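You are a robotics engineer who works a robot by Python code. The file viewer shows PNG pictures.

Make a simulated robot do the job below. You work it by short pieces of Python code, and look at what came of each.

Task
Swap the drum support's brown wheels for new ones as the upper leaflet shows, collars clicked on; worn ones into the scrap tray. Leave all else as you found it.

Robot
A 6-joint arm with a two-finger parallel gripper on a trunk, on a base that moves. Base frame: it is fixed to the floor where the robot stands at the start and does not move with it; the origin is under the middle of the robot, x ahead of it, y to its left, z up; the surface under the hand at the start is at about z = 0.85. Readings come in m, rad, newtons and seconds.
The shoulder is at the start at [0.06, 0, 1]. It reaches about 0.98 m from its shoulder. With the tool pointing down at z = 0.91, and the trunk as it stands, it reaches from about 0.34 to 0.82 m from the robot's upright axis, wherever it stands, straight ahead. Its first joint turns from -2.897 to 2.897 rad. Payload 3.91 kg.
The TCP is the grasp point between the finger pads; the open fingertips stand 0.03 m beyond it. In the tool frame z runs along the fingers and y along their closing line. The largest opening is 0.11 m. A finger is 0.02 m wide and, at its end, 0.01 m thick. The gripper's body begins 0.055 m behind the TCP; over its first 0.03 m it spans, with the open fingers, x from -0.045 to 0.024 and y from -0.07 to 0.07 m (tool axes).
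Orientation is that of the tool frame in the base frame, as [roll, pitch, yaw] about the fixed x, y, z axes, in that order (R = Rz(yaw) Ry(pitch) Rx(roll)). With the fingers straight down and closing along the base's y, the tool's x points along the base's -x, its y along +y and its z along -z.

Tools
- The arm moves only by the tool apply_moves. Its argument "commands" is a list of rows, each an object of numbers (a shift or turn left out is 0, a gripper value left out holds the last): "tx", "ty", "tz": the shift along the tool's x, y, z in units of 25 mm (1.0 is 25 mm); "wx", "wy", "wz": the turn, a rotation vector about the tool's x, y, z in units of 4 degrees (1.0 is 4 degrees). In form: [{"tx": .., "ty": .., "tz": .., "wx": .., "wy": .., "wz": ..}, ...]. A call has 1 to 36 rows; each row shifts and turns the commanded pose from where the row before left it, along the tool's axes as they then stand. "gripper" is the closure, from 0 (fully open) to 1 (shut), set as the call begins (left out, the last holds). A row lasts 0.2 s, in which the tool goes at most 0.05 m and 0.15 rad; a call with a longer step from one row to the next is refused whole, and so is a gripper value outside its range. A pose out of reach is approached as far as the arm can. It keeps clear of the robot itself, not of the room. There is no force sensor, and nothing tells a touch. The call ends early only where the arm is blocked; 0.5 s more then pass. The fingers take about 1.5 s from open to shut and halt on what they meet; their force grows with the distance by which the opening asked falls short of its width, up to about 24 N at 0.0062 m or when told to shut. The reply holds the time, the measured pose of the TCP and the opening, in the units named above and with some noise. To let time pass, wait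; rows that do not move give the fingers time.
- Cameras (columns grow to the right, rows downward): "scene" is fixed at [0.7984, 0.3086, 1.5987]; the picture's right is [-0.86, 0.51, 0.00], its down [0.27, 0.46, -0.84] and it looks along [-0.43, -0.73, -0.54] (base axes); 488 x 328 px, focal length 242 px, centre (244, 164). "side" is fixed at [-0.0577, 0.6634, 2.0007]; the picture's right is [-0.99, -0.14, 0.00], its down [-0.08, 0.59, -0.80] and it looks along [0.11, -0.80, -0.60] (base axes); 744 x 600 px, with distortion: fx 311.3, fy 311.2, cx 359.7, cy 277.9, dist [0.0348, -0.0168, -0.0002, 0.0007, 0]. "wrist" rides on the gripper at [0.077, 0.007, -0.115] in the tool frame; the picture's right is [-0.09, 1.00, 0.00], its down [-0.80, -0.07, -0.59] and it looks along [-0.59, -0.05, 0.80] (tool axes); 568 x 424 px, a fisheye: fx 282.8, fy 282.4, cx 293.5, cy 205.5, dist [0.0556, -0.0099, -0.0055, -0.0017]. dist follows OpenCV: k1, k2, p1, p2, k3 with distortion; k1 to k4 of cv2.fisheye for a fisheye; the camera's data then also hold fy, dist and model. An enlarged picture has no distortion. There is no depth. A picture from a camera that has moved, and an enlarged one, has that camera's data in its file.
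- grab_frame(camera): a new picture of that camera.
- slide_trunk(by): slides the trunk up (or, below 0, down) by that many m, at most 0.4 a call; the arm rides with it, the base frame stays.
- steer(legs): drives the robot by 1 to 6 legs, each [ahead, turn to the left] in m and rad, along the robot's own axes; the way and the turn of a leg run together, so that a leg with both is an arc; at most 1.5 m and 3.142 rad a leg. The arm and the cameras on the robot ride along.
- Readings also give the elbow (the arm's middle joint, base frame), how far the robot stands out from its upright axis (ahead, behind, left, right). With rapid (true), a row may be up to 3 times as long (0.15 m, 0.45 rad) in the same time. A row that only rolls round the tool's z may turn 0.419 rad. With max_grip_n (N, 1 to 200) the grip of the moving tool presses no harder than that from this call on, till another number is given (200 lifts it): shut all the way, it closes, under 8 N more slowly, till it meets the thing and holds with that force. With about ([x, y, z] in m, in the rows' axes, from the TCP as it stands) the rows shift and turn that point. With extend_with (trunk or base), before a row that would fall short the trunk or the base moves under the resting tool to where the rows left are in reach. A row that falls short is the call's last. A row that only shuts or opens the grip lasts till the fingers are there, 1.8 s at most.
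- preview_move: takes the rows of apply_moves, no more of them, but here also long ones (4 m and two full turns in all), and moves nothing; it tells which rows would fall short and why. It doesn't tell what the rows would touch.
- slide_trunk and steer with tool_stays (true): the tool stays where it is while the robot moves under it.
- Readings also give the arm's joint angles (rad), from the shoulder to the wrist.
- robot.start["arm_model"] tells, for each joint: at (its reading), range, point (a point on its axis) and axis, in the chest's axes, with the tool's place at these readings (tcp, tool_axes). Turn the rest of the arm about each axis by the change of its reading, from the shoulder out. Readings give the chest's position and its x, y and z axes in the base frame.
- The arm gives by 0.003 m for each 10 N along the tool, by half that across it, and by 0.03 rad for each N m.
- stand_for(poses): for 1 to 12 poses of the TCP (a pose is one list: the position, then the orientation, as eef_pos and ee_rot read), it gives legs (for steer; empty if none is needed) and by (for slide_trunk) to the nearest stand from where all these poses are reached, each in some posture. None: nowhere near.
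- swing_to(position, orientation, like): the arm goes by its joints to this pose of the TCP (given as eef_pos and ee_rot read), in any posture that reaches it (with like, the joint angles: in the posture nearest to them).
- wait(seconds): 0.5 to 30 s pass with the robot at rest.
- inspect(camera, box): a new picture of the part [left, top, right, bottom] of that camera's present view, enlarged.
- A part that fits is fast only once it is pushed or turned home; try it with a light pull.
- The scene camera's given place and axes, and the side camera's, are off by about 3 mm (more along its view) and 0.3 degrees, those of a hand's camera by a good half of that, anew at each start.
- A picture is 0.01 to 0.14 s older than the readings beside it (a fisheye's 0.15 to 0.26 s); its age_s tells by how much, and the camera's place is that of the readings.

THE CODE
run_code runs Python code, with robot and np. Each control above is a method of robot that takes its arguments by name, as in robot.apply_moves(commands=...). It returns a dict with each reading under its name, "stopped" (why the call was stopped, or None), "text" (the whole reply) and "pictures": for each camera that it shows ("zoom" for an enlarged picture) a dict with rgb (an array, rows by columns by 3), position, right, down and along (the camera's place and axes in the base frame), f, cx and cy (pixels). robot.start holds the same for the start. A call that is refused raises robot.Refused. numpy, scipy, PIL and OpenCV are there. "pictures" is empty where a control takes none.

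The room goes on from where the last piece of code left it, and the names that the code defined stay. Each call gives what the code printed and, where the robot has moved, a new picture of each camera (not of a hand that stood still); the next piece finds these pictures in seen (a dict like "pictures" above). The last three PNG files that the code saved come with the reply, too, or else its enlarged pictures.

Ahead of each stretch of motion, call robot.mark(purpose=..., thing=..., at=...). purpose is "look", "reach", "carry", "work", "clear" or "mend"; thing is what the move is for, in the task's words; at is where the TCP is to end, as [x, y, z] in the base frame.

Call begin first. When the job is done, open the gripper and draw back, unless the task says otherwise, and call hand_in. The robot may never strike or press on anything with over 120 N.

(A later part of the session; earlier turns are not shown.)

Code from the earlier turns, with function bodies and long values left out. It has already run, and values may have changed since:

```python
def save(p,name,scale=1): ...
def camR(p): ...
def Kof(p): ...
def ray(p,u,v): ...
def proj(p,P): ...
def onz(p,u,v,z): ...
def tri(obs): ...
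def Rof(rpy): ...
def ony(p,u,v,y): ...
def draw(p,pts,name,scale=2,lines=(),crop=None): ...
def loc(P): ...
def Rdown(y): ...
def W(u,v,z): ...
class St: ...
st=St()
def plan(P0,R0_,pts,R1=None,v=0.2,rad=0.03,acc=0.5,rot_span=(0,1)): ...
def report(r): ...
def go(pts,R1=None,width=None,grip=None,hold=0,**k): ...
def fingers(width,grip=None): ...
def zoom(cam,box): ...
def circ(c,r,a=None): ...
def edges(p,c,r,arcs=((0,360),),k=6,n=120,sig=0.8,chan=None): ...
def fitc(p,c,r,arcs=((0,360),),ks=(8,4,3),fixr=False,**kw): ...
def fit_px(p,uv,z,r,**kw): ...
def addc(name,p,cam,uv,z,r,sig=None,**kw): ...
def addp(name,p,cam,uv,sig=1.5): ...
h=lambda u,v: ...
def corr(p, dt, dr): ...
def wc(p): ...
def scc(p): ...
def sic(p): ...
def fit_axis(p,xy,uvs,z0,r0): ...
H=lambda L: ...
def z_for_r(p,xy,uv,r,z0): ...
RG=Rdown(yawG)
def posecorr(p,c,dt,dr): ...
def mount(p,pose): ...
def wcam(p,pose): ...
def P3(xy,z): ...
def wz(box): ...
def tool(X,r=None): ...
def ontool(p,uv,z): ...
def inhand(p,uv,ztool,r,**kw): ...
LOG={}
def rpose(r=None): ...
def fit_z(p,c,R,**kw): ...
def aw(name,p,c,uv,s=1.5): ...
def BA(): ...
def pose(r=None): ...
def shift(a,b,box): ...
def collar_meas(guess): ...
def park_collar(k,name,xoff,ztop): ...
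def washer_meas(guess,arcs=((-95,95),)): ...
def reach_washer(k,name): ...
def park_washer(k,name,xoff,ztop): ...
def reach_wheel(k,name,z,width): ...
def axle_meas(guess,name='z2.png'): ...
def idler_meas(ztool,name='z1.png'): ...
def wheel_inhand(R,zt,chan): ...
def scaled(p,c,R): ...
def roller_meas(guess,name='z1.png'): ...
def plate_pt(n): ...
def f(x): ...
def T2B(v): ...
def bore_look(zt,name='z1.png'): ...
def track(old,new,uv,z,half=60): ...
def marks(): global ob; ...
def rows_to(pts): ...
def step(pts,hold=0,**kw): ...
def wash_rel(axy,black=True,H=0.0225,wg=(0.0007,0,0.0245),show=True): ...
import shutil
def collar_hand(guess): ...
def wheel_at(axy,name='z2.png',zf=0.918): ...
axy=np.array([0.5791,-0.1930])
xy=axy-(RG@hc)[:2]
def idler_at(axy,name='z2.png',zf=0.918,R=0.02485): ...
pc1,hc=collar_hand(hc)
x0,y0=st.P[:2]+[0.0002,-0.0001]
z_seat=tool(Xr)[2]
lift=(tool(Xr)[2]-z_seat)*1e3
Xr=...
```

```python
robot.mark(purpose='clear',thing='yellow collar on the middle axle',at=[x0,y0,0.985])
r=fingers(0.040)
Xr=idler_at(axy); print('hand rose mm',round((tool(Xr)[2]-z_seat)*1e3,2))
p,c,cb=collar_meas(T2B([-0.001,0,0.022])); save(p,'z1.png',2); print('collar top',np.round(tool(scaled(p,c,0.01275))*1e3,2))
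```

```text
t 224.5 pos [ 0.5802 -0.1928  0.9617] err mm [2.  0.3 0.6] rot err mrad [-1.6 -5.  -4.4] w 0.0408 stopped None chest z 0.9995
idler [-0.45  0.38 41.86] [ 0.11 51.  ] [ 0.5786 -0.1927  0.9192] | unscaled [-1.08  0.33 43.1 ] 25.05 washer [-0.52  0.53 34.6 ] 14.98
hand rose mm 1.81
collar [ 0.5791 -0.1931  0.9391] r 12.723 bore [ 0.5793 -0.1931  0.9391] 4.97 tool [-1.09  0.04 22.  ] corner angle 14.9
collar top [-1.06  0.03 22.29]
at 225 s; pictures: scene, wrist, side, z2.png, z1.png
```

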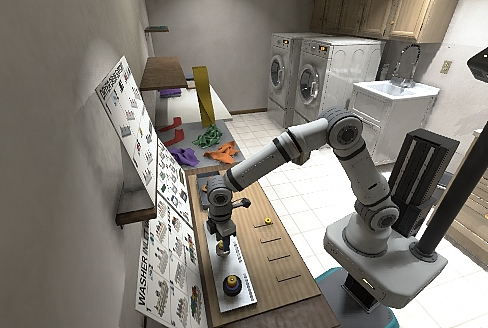

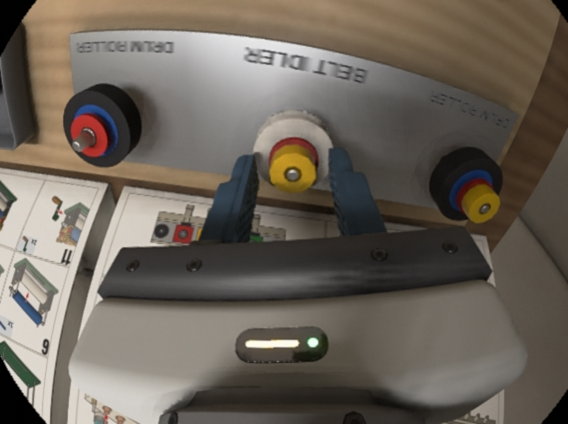

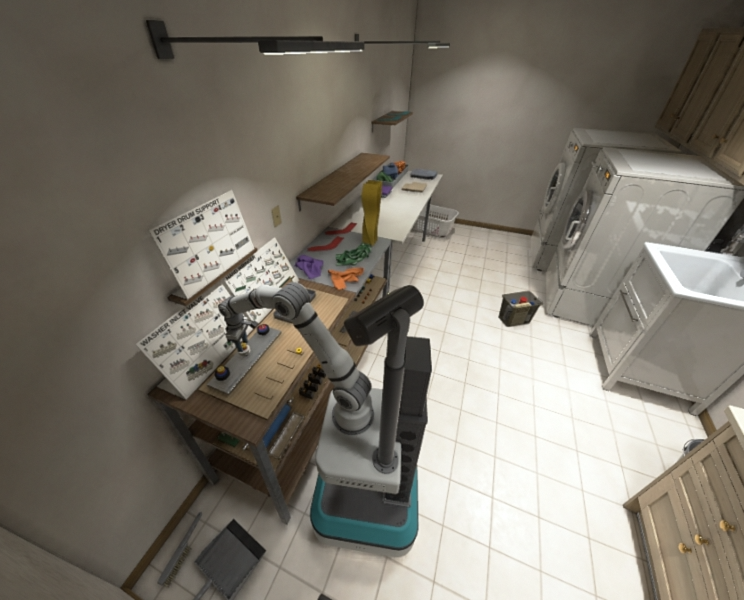

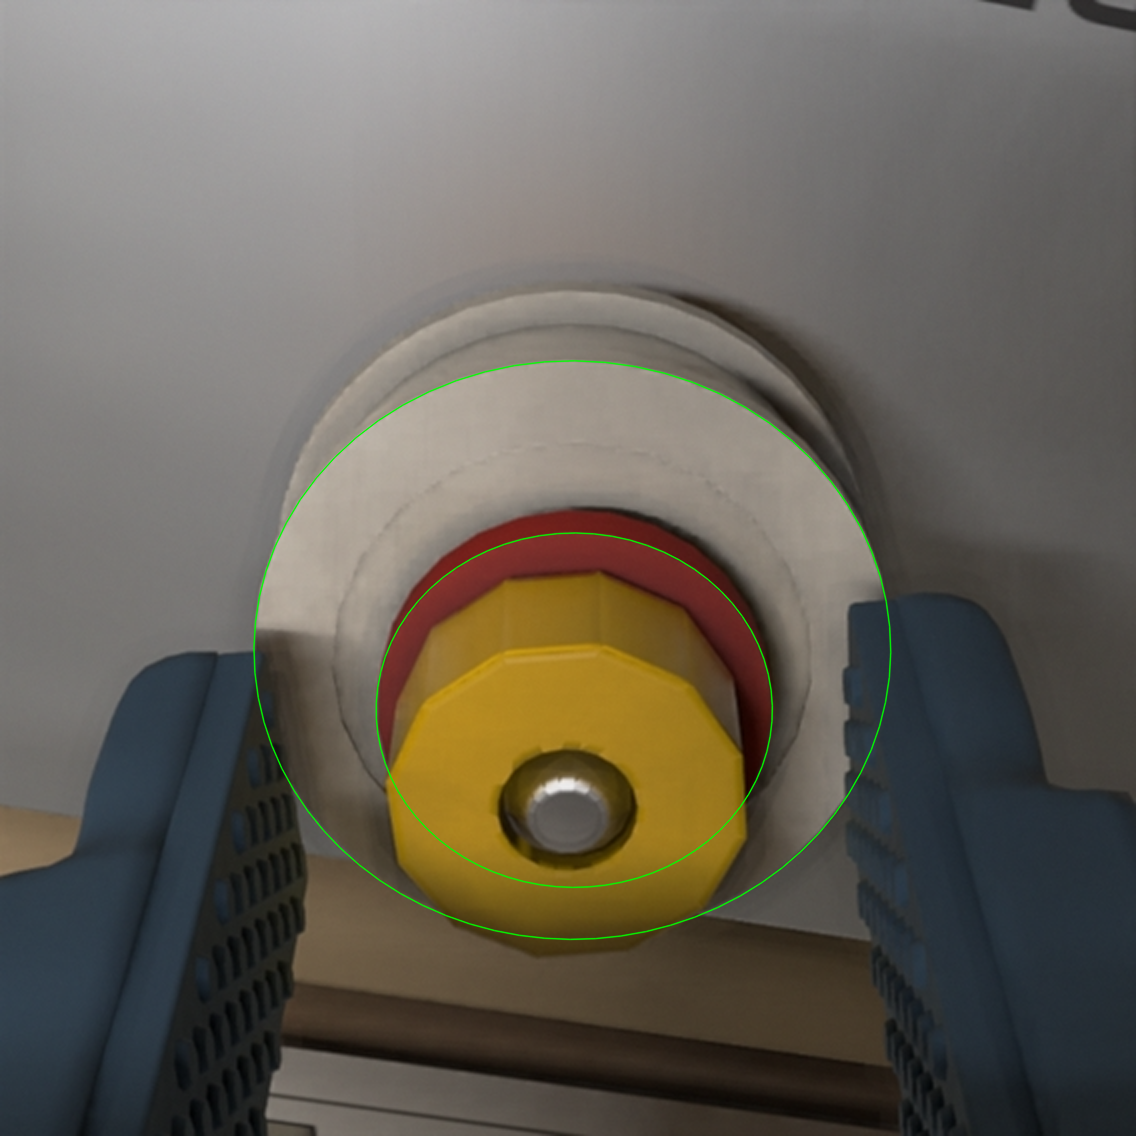

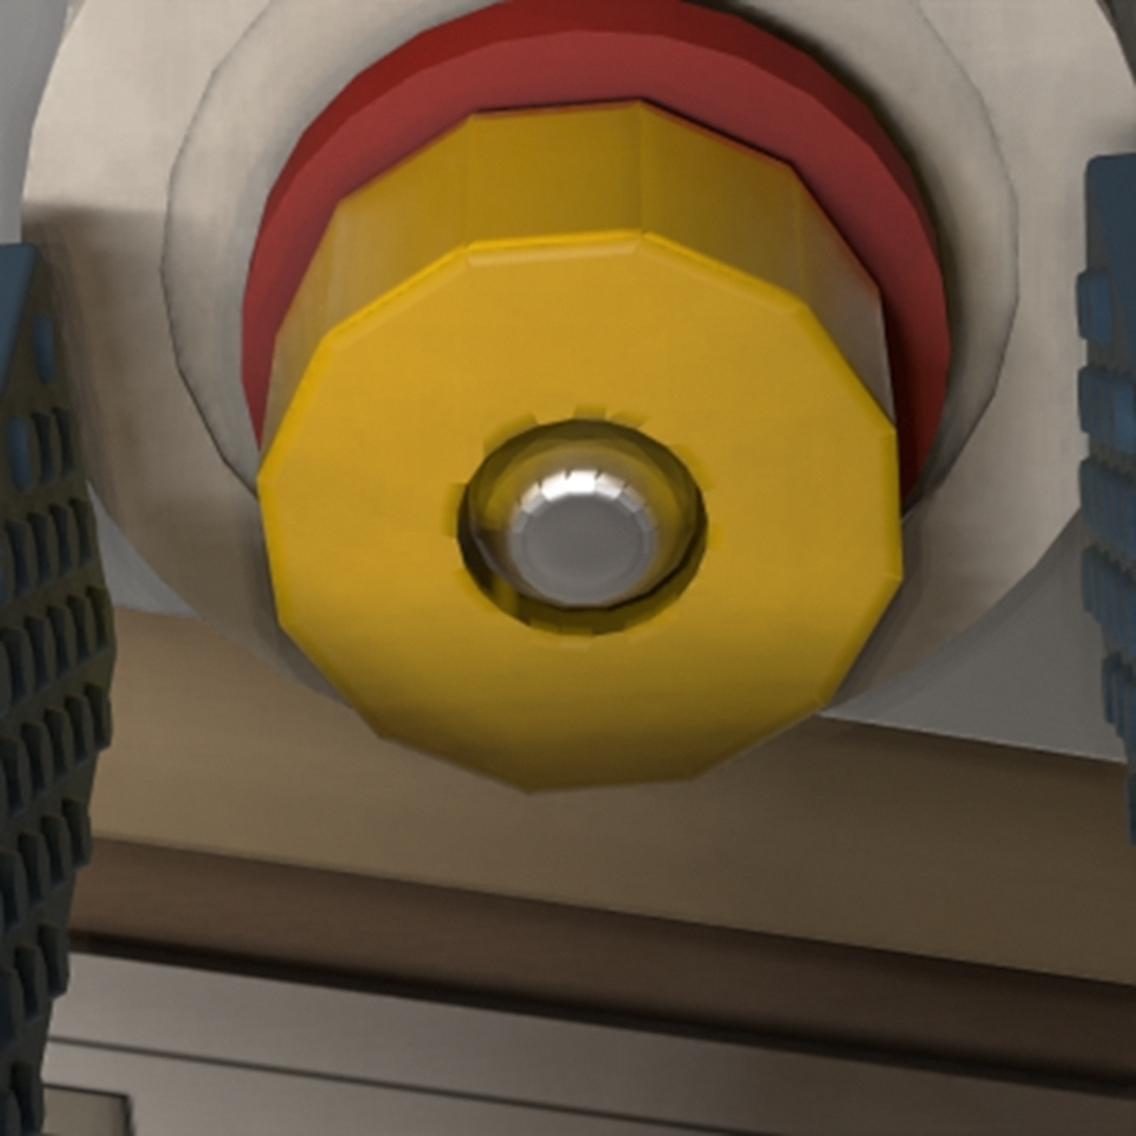

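```python
w=LOG['C','c']+[0.0005,-0.0002,0]
robot.mark(purpose='reach',thing='yellow collar for the right axle',at=[w[0],w[1],0.9002])
r=go([P3(st.P[:2],0.995),P3(w[:2],0.98),P3(w[:2],0.92),P3(w[:2],0.9002)],v=[0.12,0.22,0.12,0.06],rad=[0.016,0.05,0.001],hold=2)
p,c,cb=collar_meas(w); draw(p,[],'z1.png',2,[circ(*c[:2]),circ(*cb[:2])]); hc=tool(scaled(p,c,0.01275)); print(np.round(hc*1e3,2))
```

```text
t 227.5 pos [ 0.3509 -0.249   0.9022] err mm [ 1.2 -1.9  2. ] rot err mrad [-1.6 -5.  -4.4] w 0.0408 stopped None chest z 0.9994
collar [ 0.3477 -0.247   0.8797] r 12.66 bore [ 0.3479 -0.247   0.8797] 4.921 tool [ 1.81  0.12 20.5 ] corner angle 14.4
[ 1.4   0.07 21.45]
at 228 s; pictures: scene, wrist, side, z1.png
```

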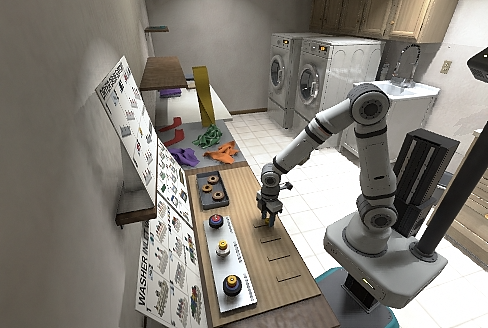

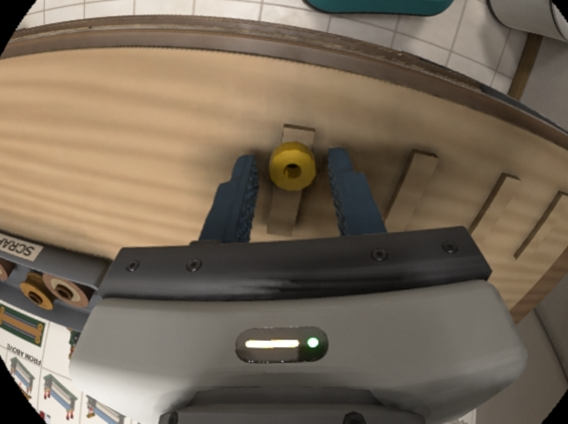

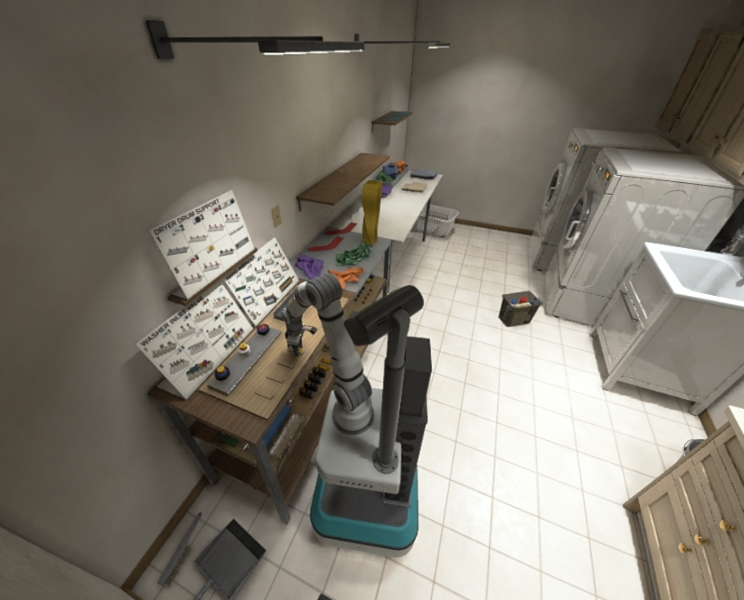

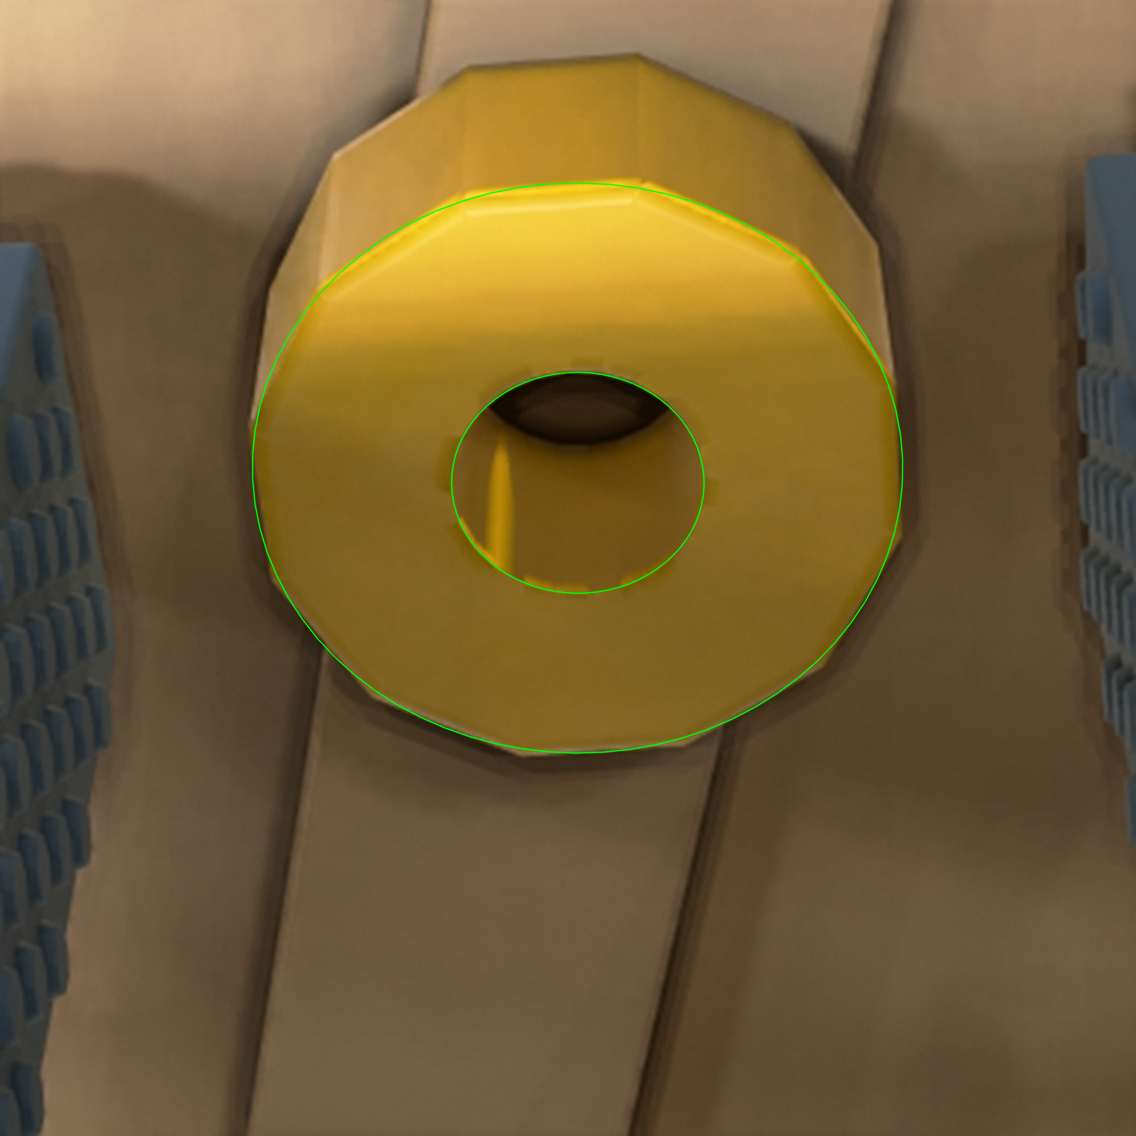

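```python
fingers(0.0)
pc0,hc=collar_hand([0.0013,0,0.0213])
assert abs(hc[0])<0.003 and abs(hc[1])<0.001
axy=np.array([0.5442,-0.3232])
xy=axy-(RG@hc)[:2]; print(xy)
robot.mark(purpose='carry',thing='yellow collar onto the right axle',at=[xy[0],xy[1],0.961])
r=go([P3(st.P[:2],0.985),P3(xy,1.001),P3(xy,0.9765)],v=[0.15,0.22,0.07],rad=[0.05,0.018],hold=3)
Xr=wheel_at(axy); pc1,hc=collar_hand(hc)
```

```text
t 228.3 pos [ 0.351  -0.249   0.9019] err mm [ 1.3 -1.9  1.7] rot err mrad [-1.6 -5.  -4.4] w 0.0247 stopped None chest z 0.9994
collar [ 1.34 -0.06 21.3 ] r 12.791 bore [ 1.2  -0.07 21.3 ] 4.975
[ 0.5454 -0.3231]
t 231.2 pos [ 0.5478 -0.323   0.9766] err mm [2.4 0.1 0.1] rot err mrad [-1.6 -5.  -4.4] w 0.0247 stopped None chest z 0.9994
wheel [ 1.21  0.43 59.54] [ 0.19 59.  ] [ 0.5442 -0.3227  0.917 ] | unscaled [ 1.67  0.47 58.5 ] 28.42
collar [ 1.37  0.02 21.3 ] r 12.778 bore [ 1.22 -0.01 21.3 ] 4.963
at 231 s; pictures: scene, wrist, side, z2.png, z1.png
```

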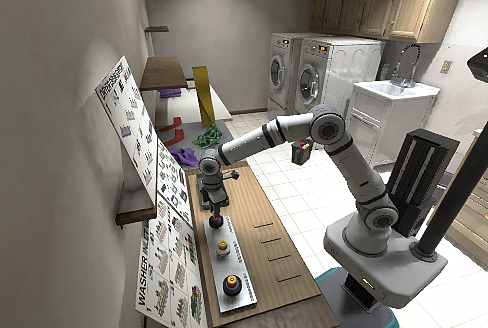

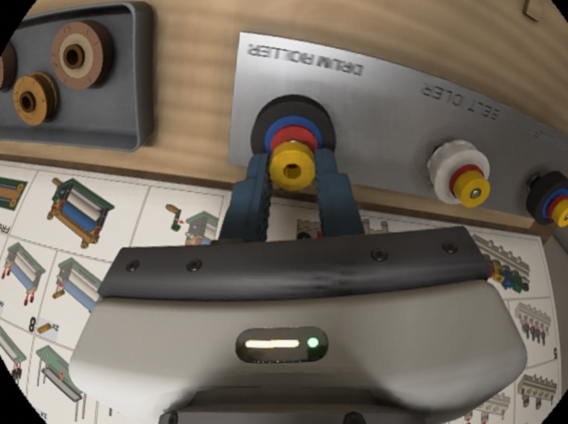

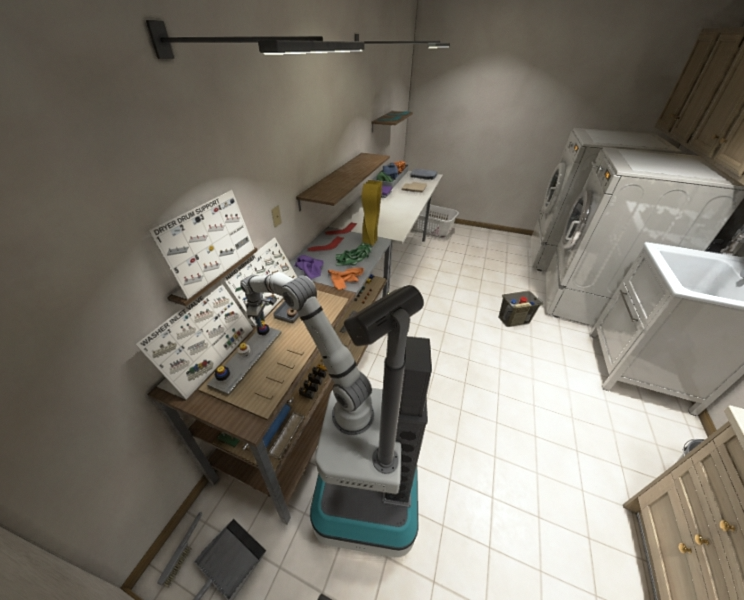

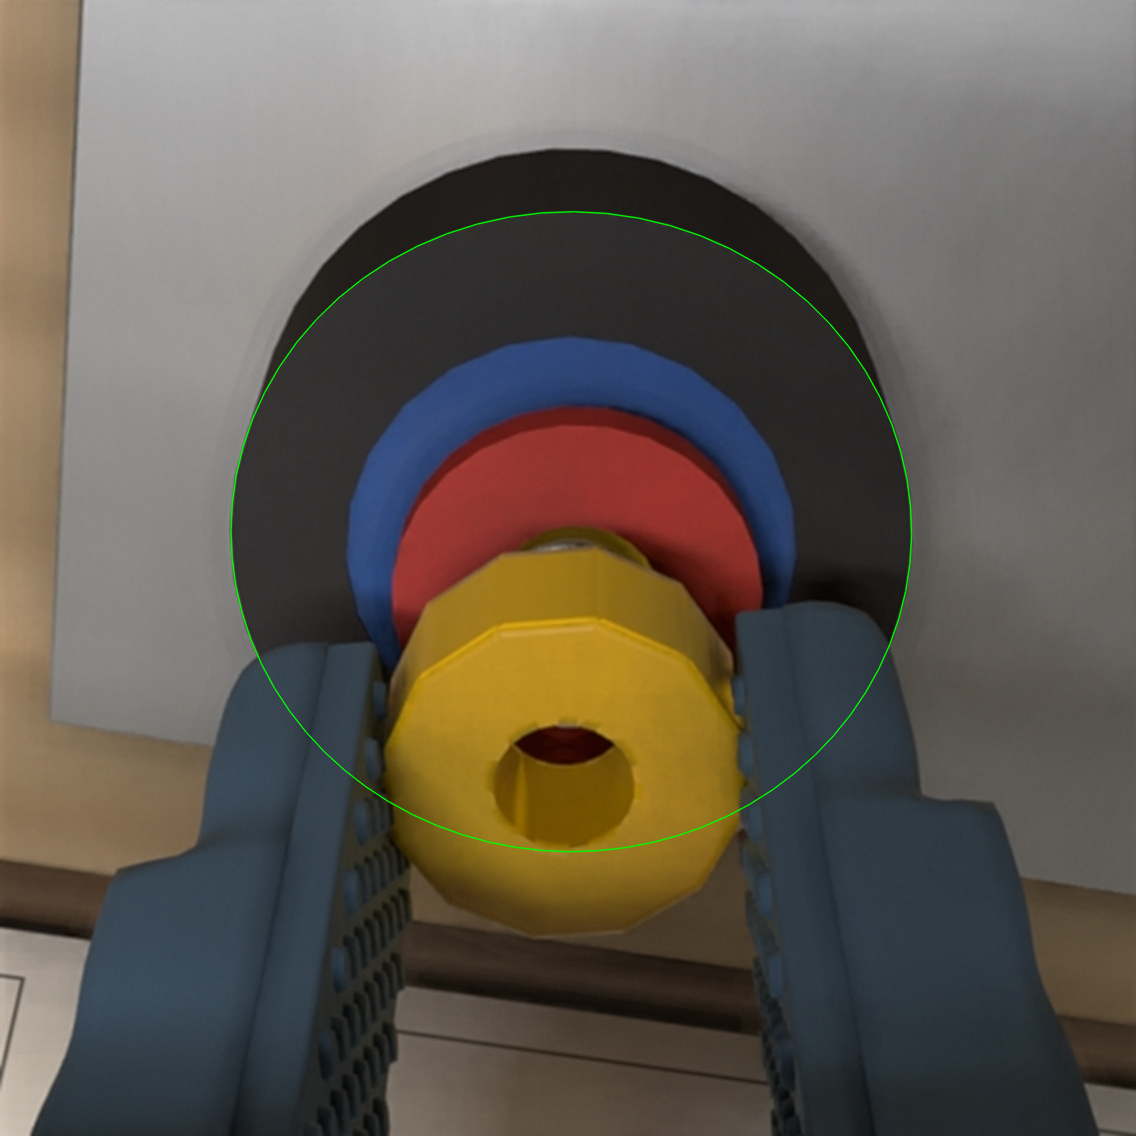

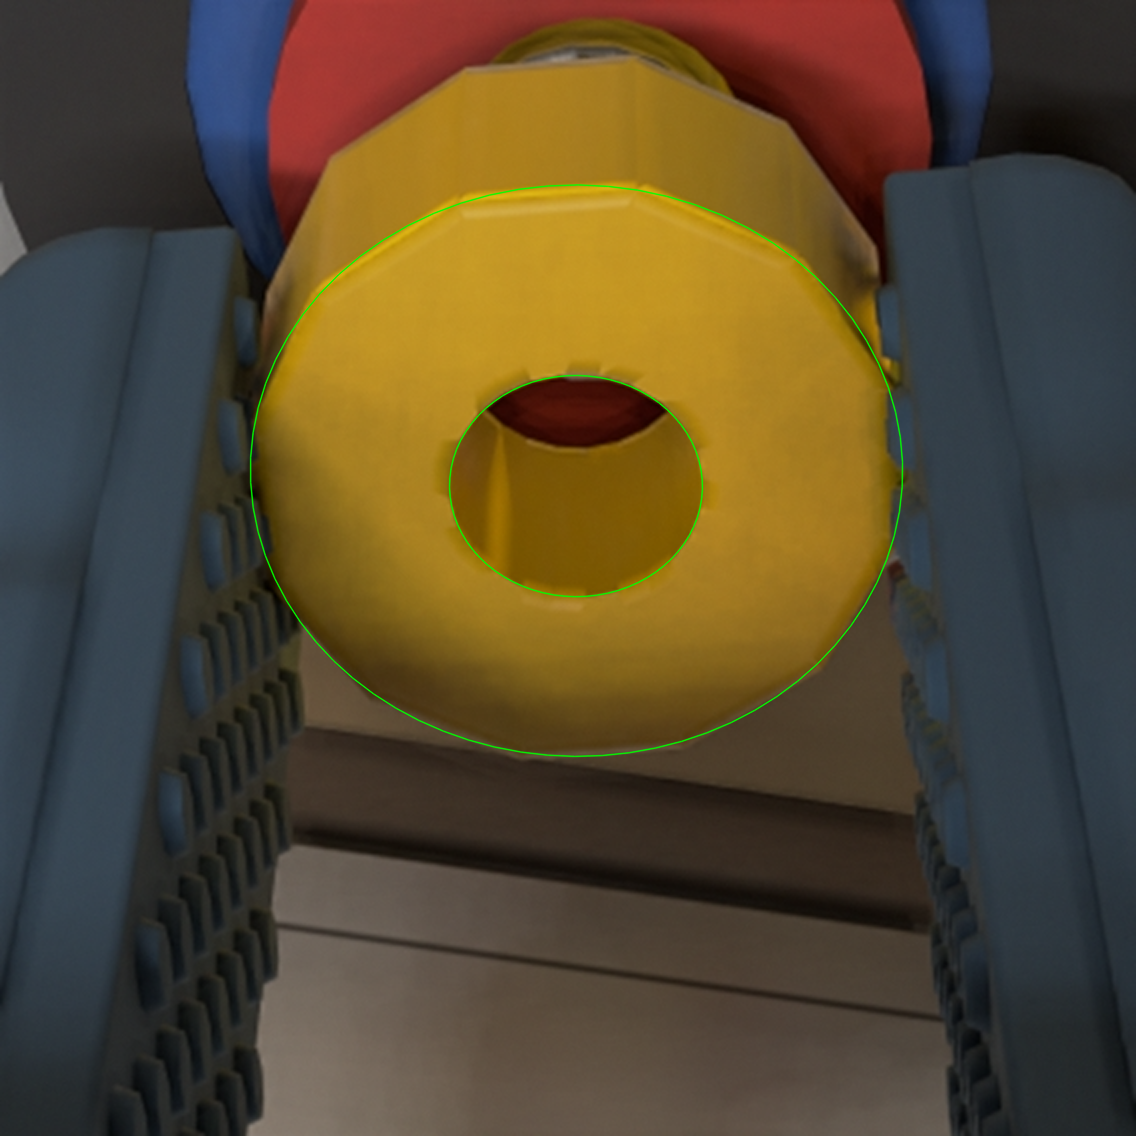

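```python
x0,y0=st.P[:2]+[0.0001,0.0002]
robot.mark(purpose='work',thing='click the yellow collar onto the right axle',at=[x0,y0,0.9605])
r=go([np.array([x0,y0,0.963]),np.array([x0,y0,0.9519])],v=[0.03,0.02],rad=0.001,hold=3)
Xr=wheel_at(axy,zf=0.9087); pc3,hc3=collar_hand(hc); z_seat=tool(Xr)[2]; print('collar top above wheel face',round((z_seat-hc[2])*1e3,2))
```

```text
t 233.1 pos [ 0.5457 -0.3235  0.9613] err mm [ 0.2 -0.6  9.4] rot err mrad [-5.6 -7.  -6.5] w 0.0247 stopped None chest z 0.9994
wheel [ 1.6  -0.03 42.9 ] [ 0.18 61.  ] [ 0.5439 -0.323   0.909 ] | unscaled [ 1.45 -0.05 43.2 ] 28.65
collar [ 1.33  0.   21.3 ] r 12.788 bore [ 1.21 -0.03 21.3 ] 4.965
collar top above wheel face 21.6
at 233 s; pictures: scene, wrist, side, z2.png, z1.png
```

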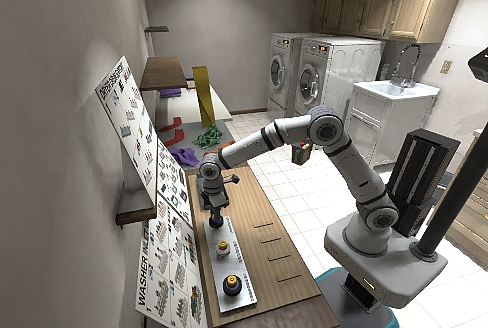

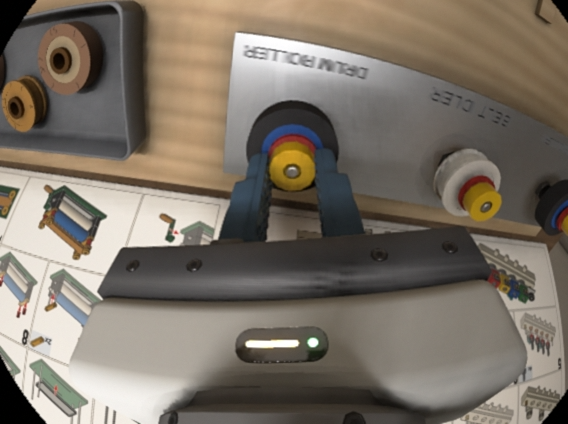

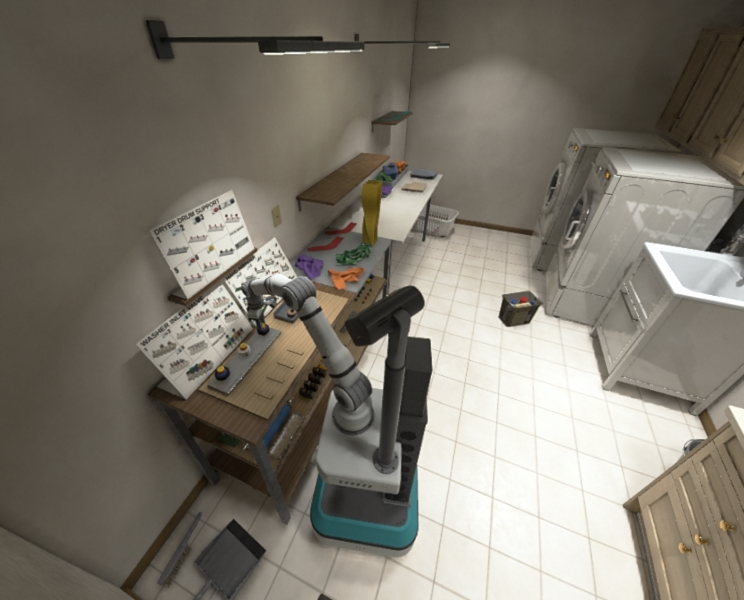

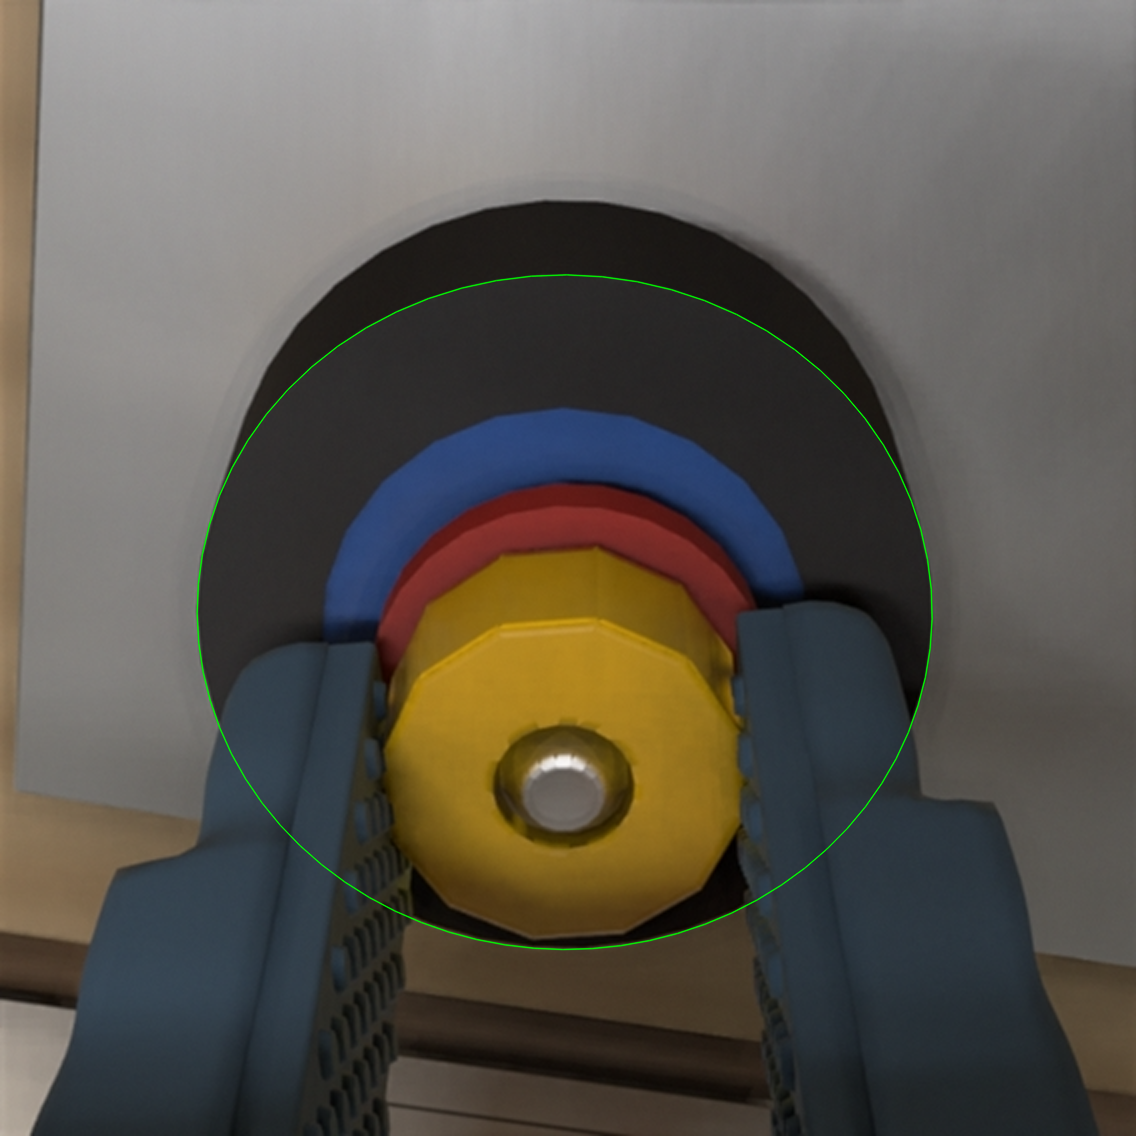

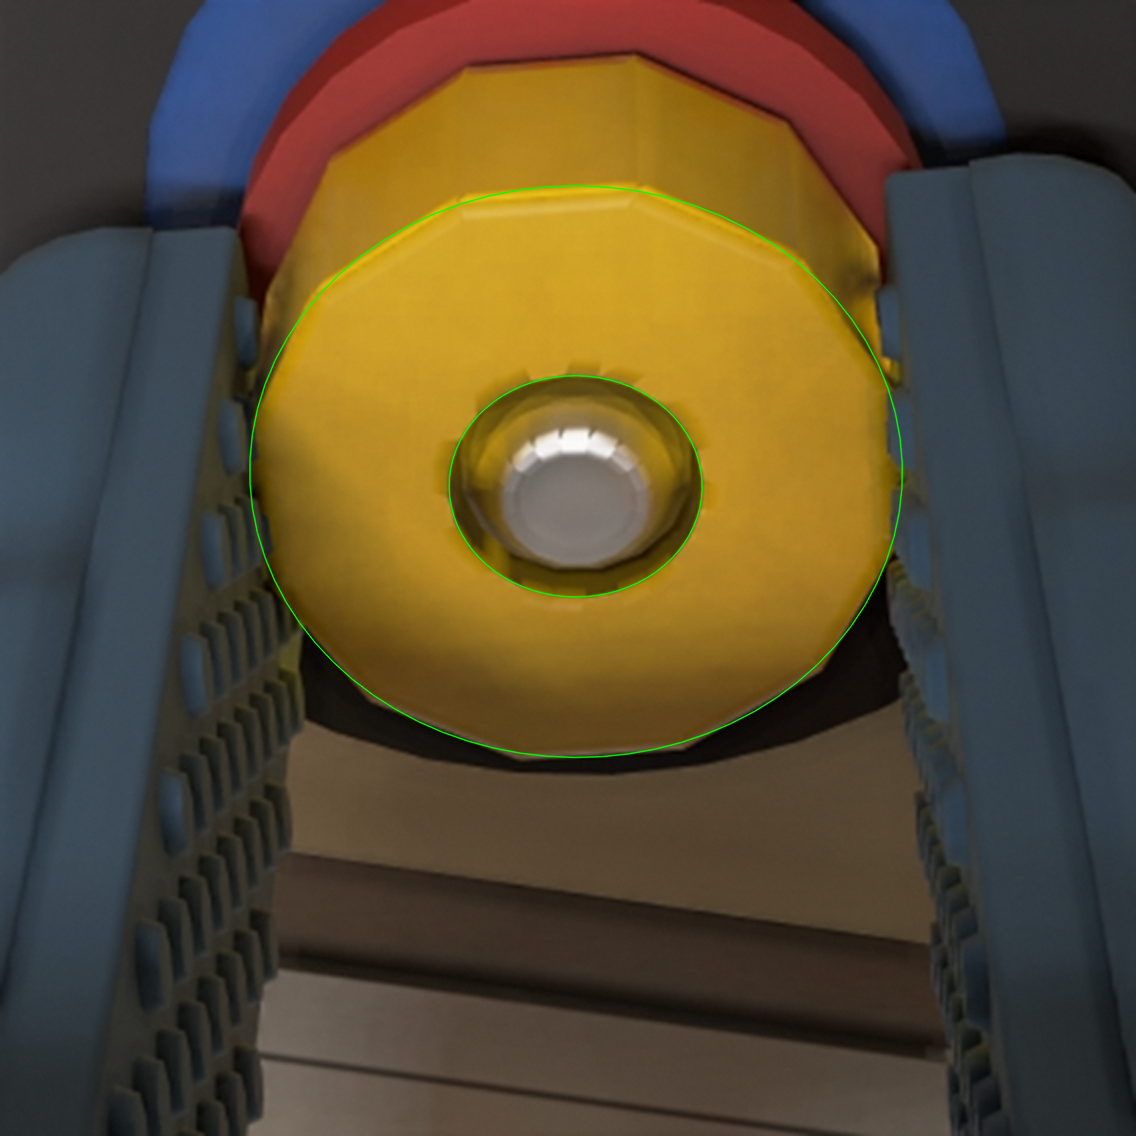

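```python
r=go([np.array([x0,y0,0.9619])],v=0.025,hold=3)
Xr=wheel_at(axy,zf=0.919); pc4,hc4=collar_hand(hc); lift=(tool(Xr)[2]-z_seat)*1e3; print('lift mm',round(lift,2), 'apparent wheel z',Xr[2]); shutil.copy('z1.png','z3.png')
if lift<0.45 and Xr[2]>0.9184:
    robot.mark(purpose='clear',thing='yellow collar on the right axle',at=[0.47,-0.30,1.08])
    r=fingers(0.045)
    Xr=wheel_at(axy); print('hand rose mm',round((tool(Xr)[2]-z_seat)*1e3,2))
    p,c,cb=collar_meas(T2B([0.0013,0,0.023])); save(p,'z1.png',2); print('collar top',np.round(tool(scaled(p,c,0.01275))*1e3,2))
```

```text
t 234.4 pos [ 0.5458 -0.3236  0.9613] err mm [ 0.3 -0.7 -0.6] rot err mrad [-1.6 -3.  -3.4] w 0.0247 stopped None chest z 0.9993
wheel [ 1.6  -0.04 42.98] [ 0.21 61.  ] [ 0.5439 -0.323   0.9189] | unscaled [ 1.64 -0.03 42.9 ] 28.58
collar [ 1.33 -0.01 21.3 ] r 12.786 bore [ 1.21 -0.03 21.3 ] 4.964
lift mm 0.08 apparent wheel z 0.9189233295914081
t 235.2 pos [ 0.5474 -0.3246  0.9629] err mm [ 1.9 -1.7  1. ] rot err mrad [-1.6 -4.  -3.4] w 0.0455 stopped None chest z 0.9994
wheel [ 1.84 -0.02 45.82] [ 0.2 56. ] [ 0.5436 -0.323   0.9161] | unscaled [ 2.76  0.07 43.9 ] 28.25
hand rose mm 2.93
collar [ 0.5433 -0.3228  0.9389] r 12.663 bore [ 0.5434 -0.3229  0.9389] 4.93 tool [ 2.05  0.08 23.  ] corner angle -15.0
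collar top [ 1.64  0.04 23.94]
at 235 s; pictures: scene, wrist, side, z3.png, z2.png, z1.png
```

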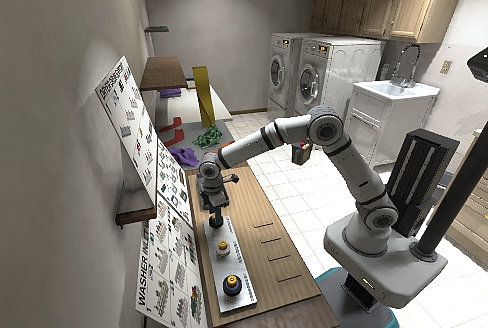

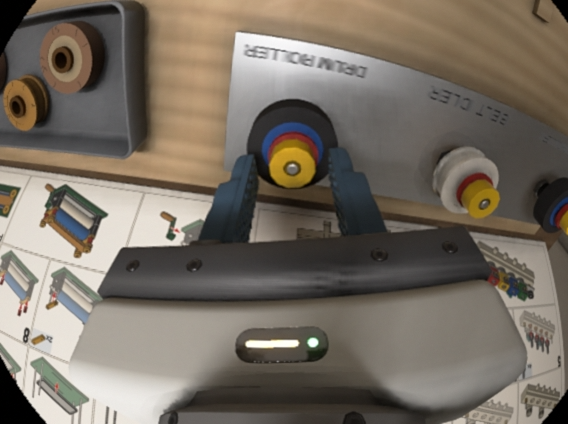

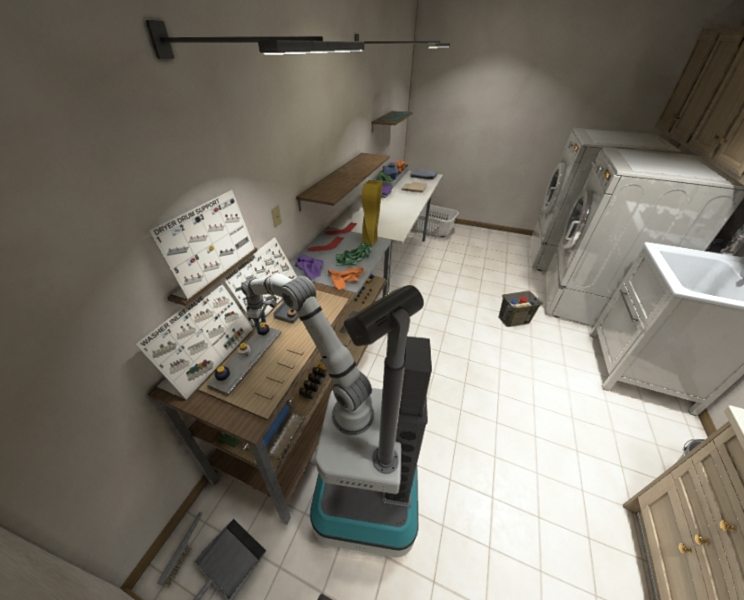

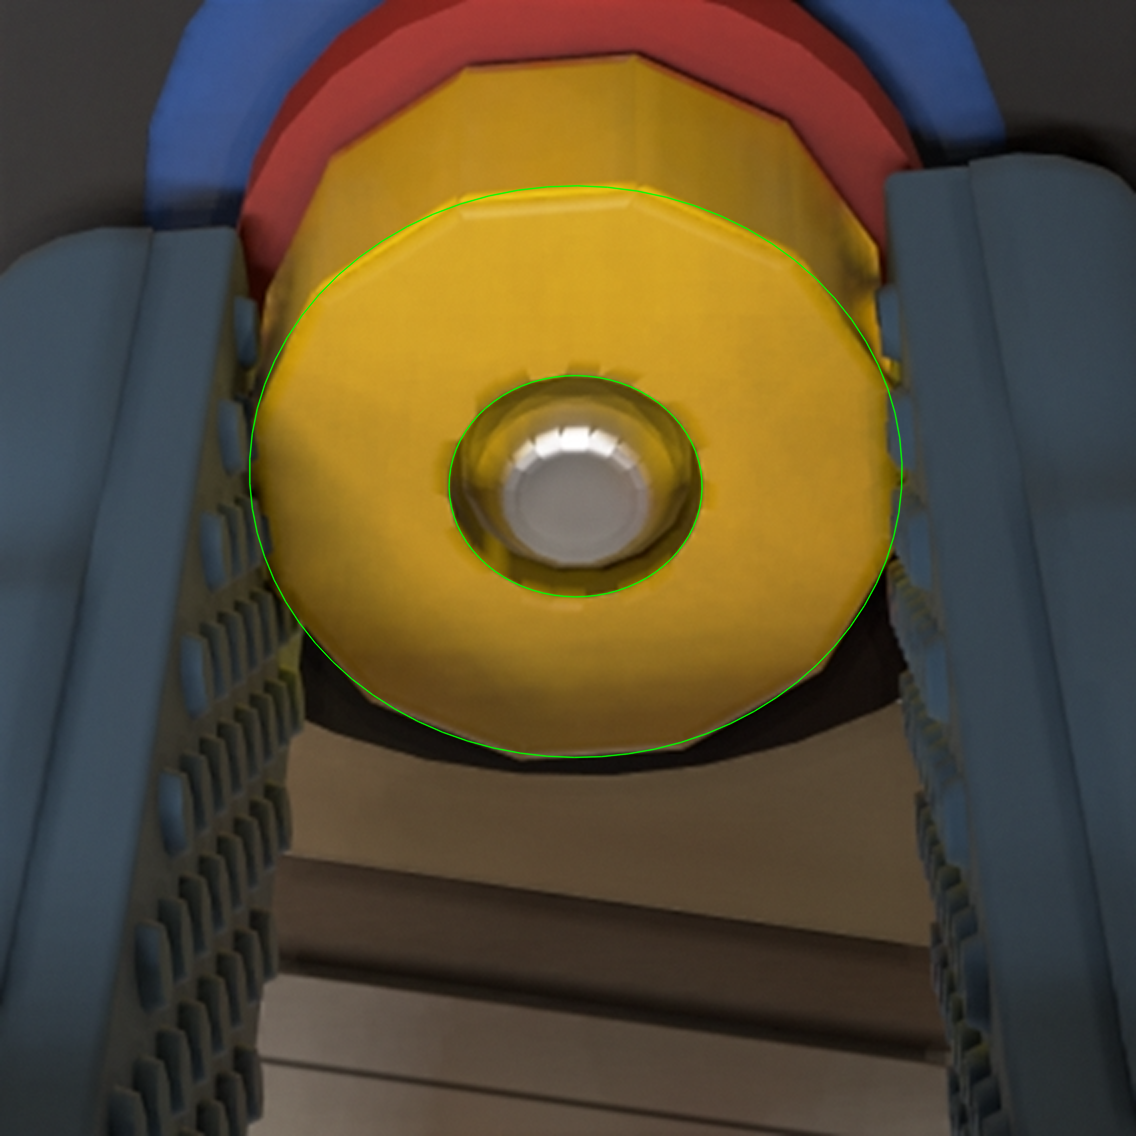

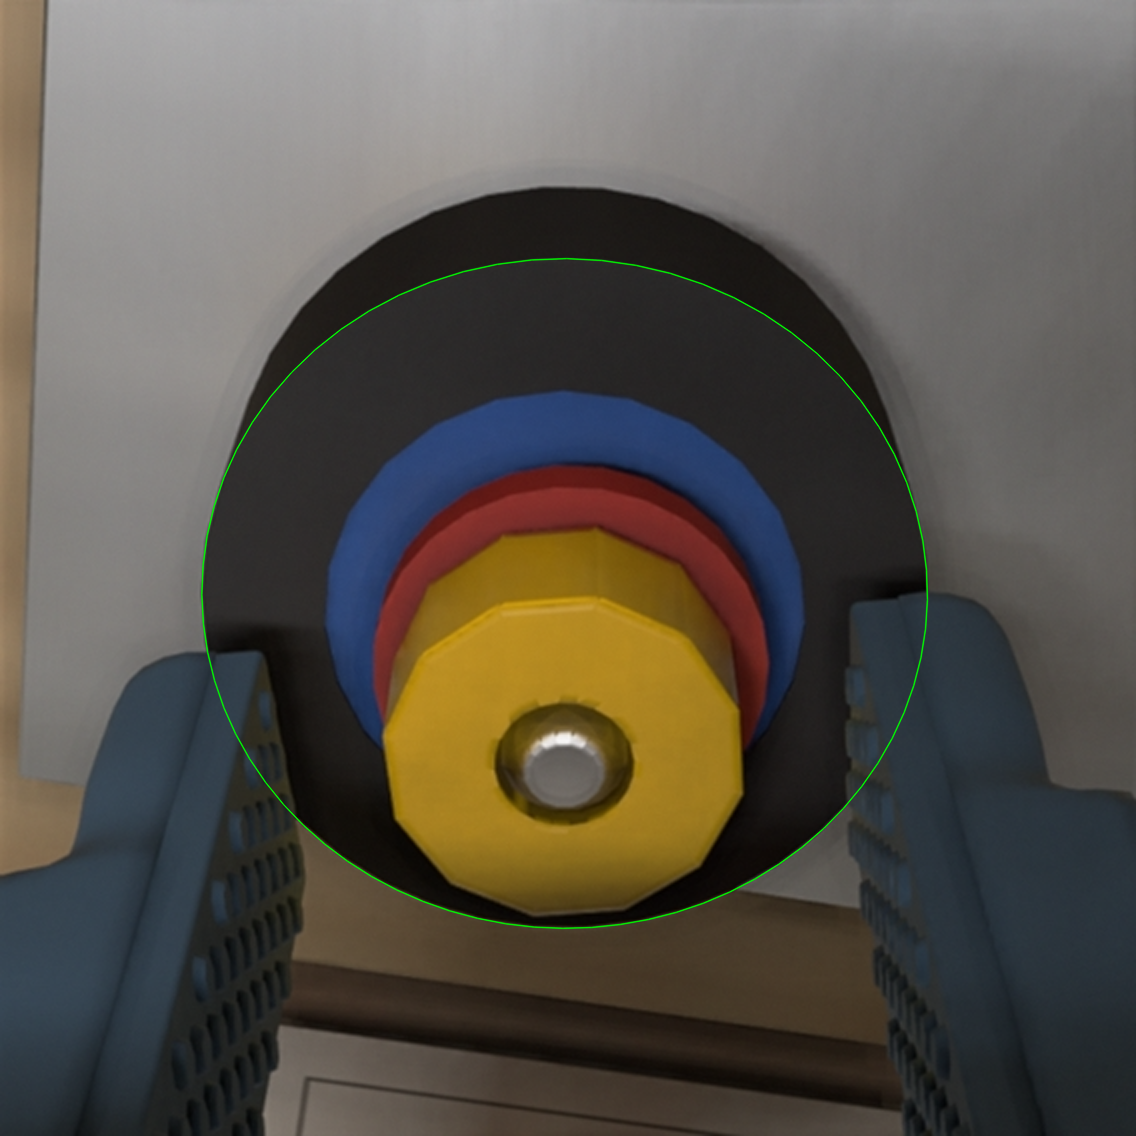

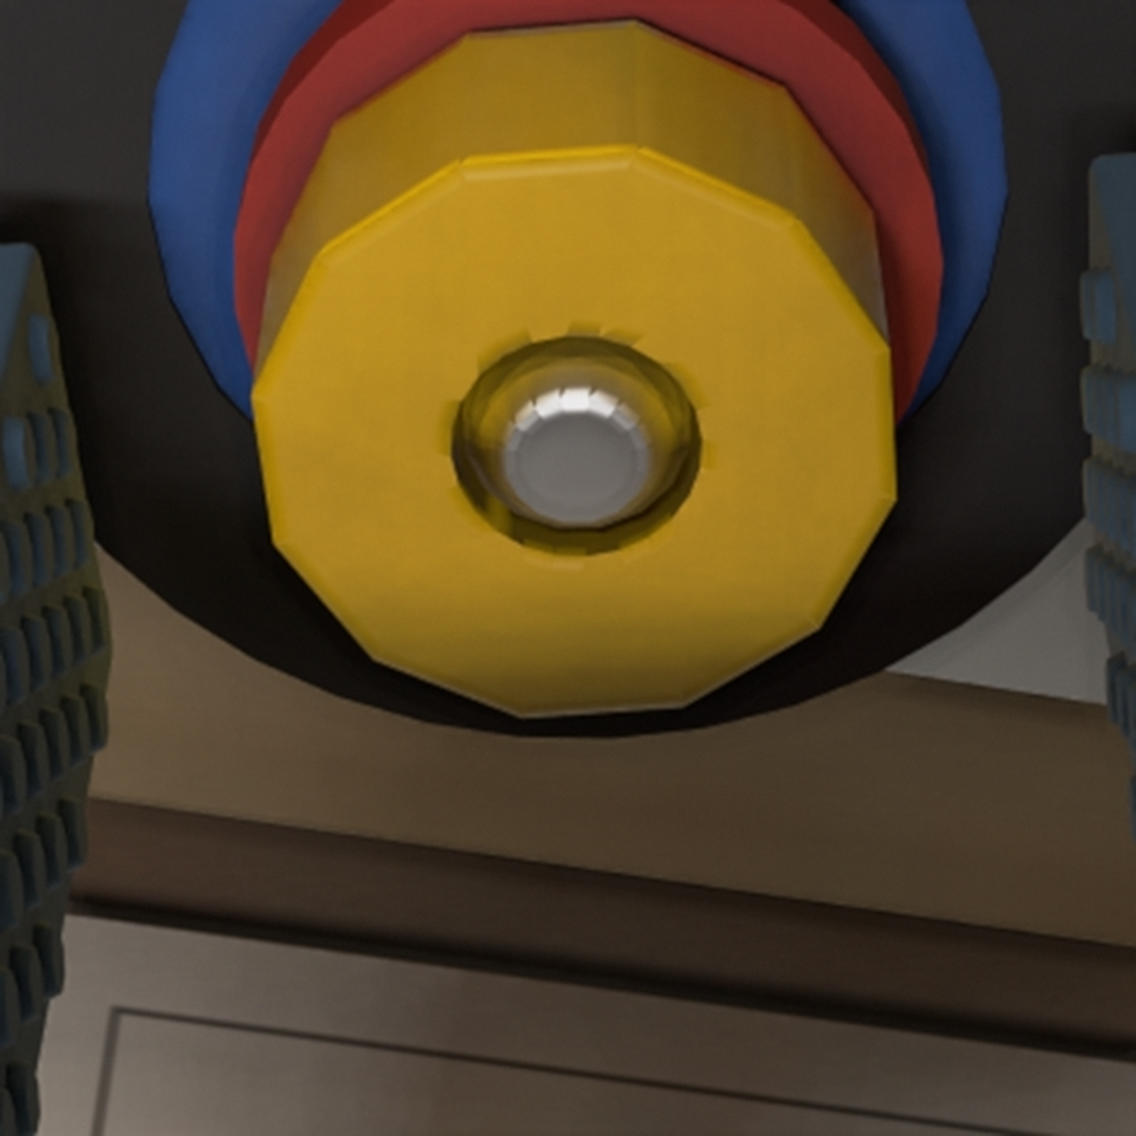

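```python
robot.mark(purpose='clear',thing='drum support',at=[0.45,-0.24,1.09])
r=go([P3(st.P[:2],1.03),np.array([0.45,-0.24,1.09])],width=0.11,v=[0.12,0.2],rad=0.04,hold=2)
save(zoom('side',[195,285,335,425]),'z1.png',2)
save(zoom('scene',[175,160,315,320]),'z2.png',2)
save(zoom('side',[145,185,265,305]),'z3.png',2)
```

```text
t 237.3 pos [ 0.4505 -0.2399  1.0893] err mm [ 0.5  0.1 -0.7] rot err mrad [ 0.6 -1.  -3.4] w 0.11 stopped None chest z 0.9993
at 237 s; pictures: scene, wrist, side, z1.png, z2.png, z3.png
```

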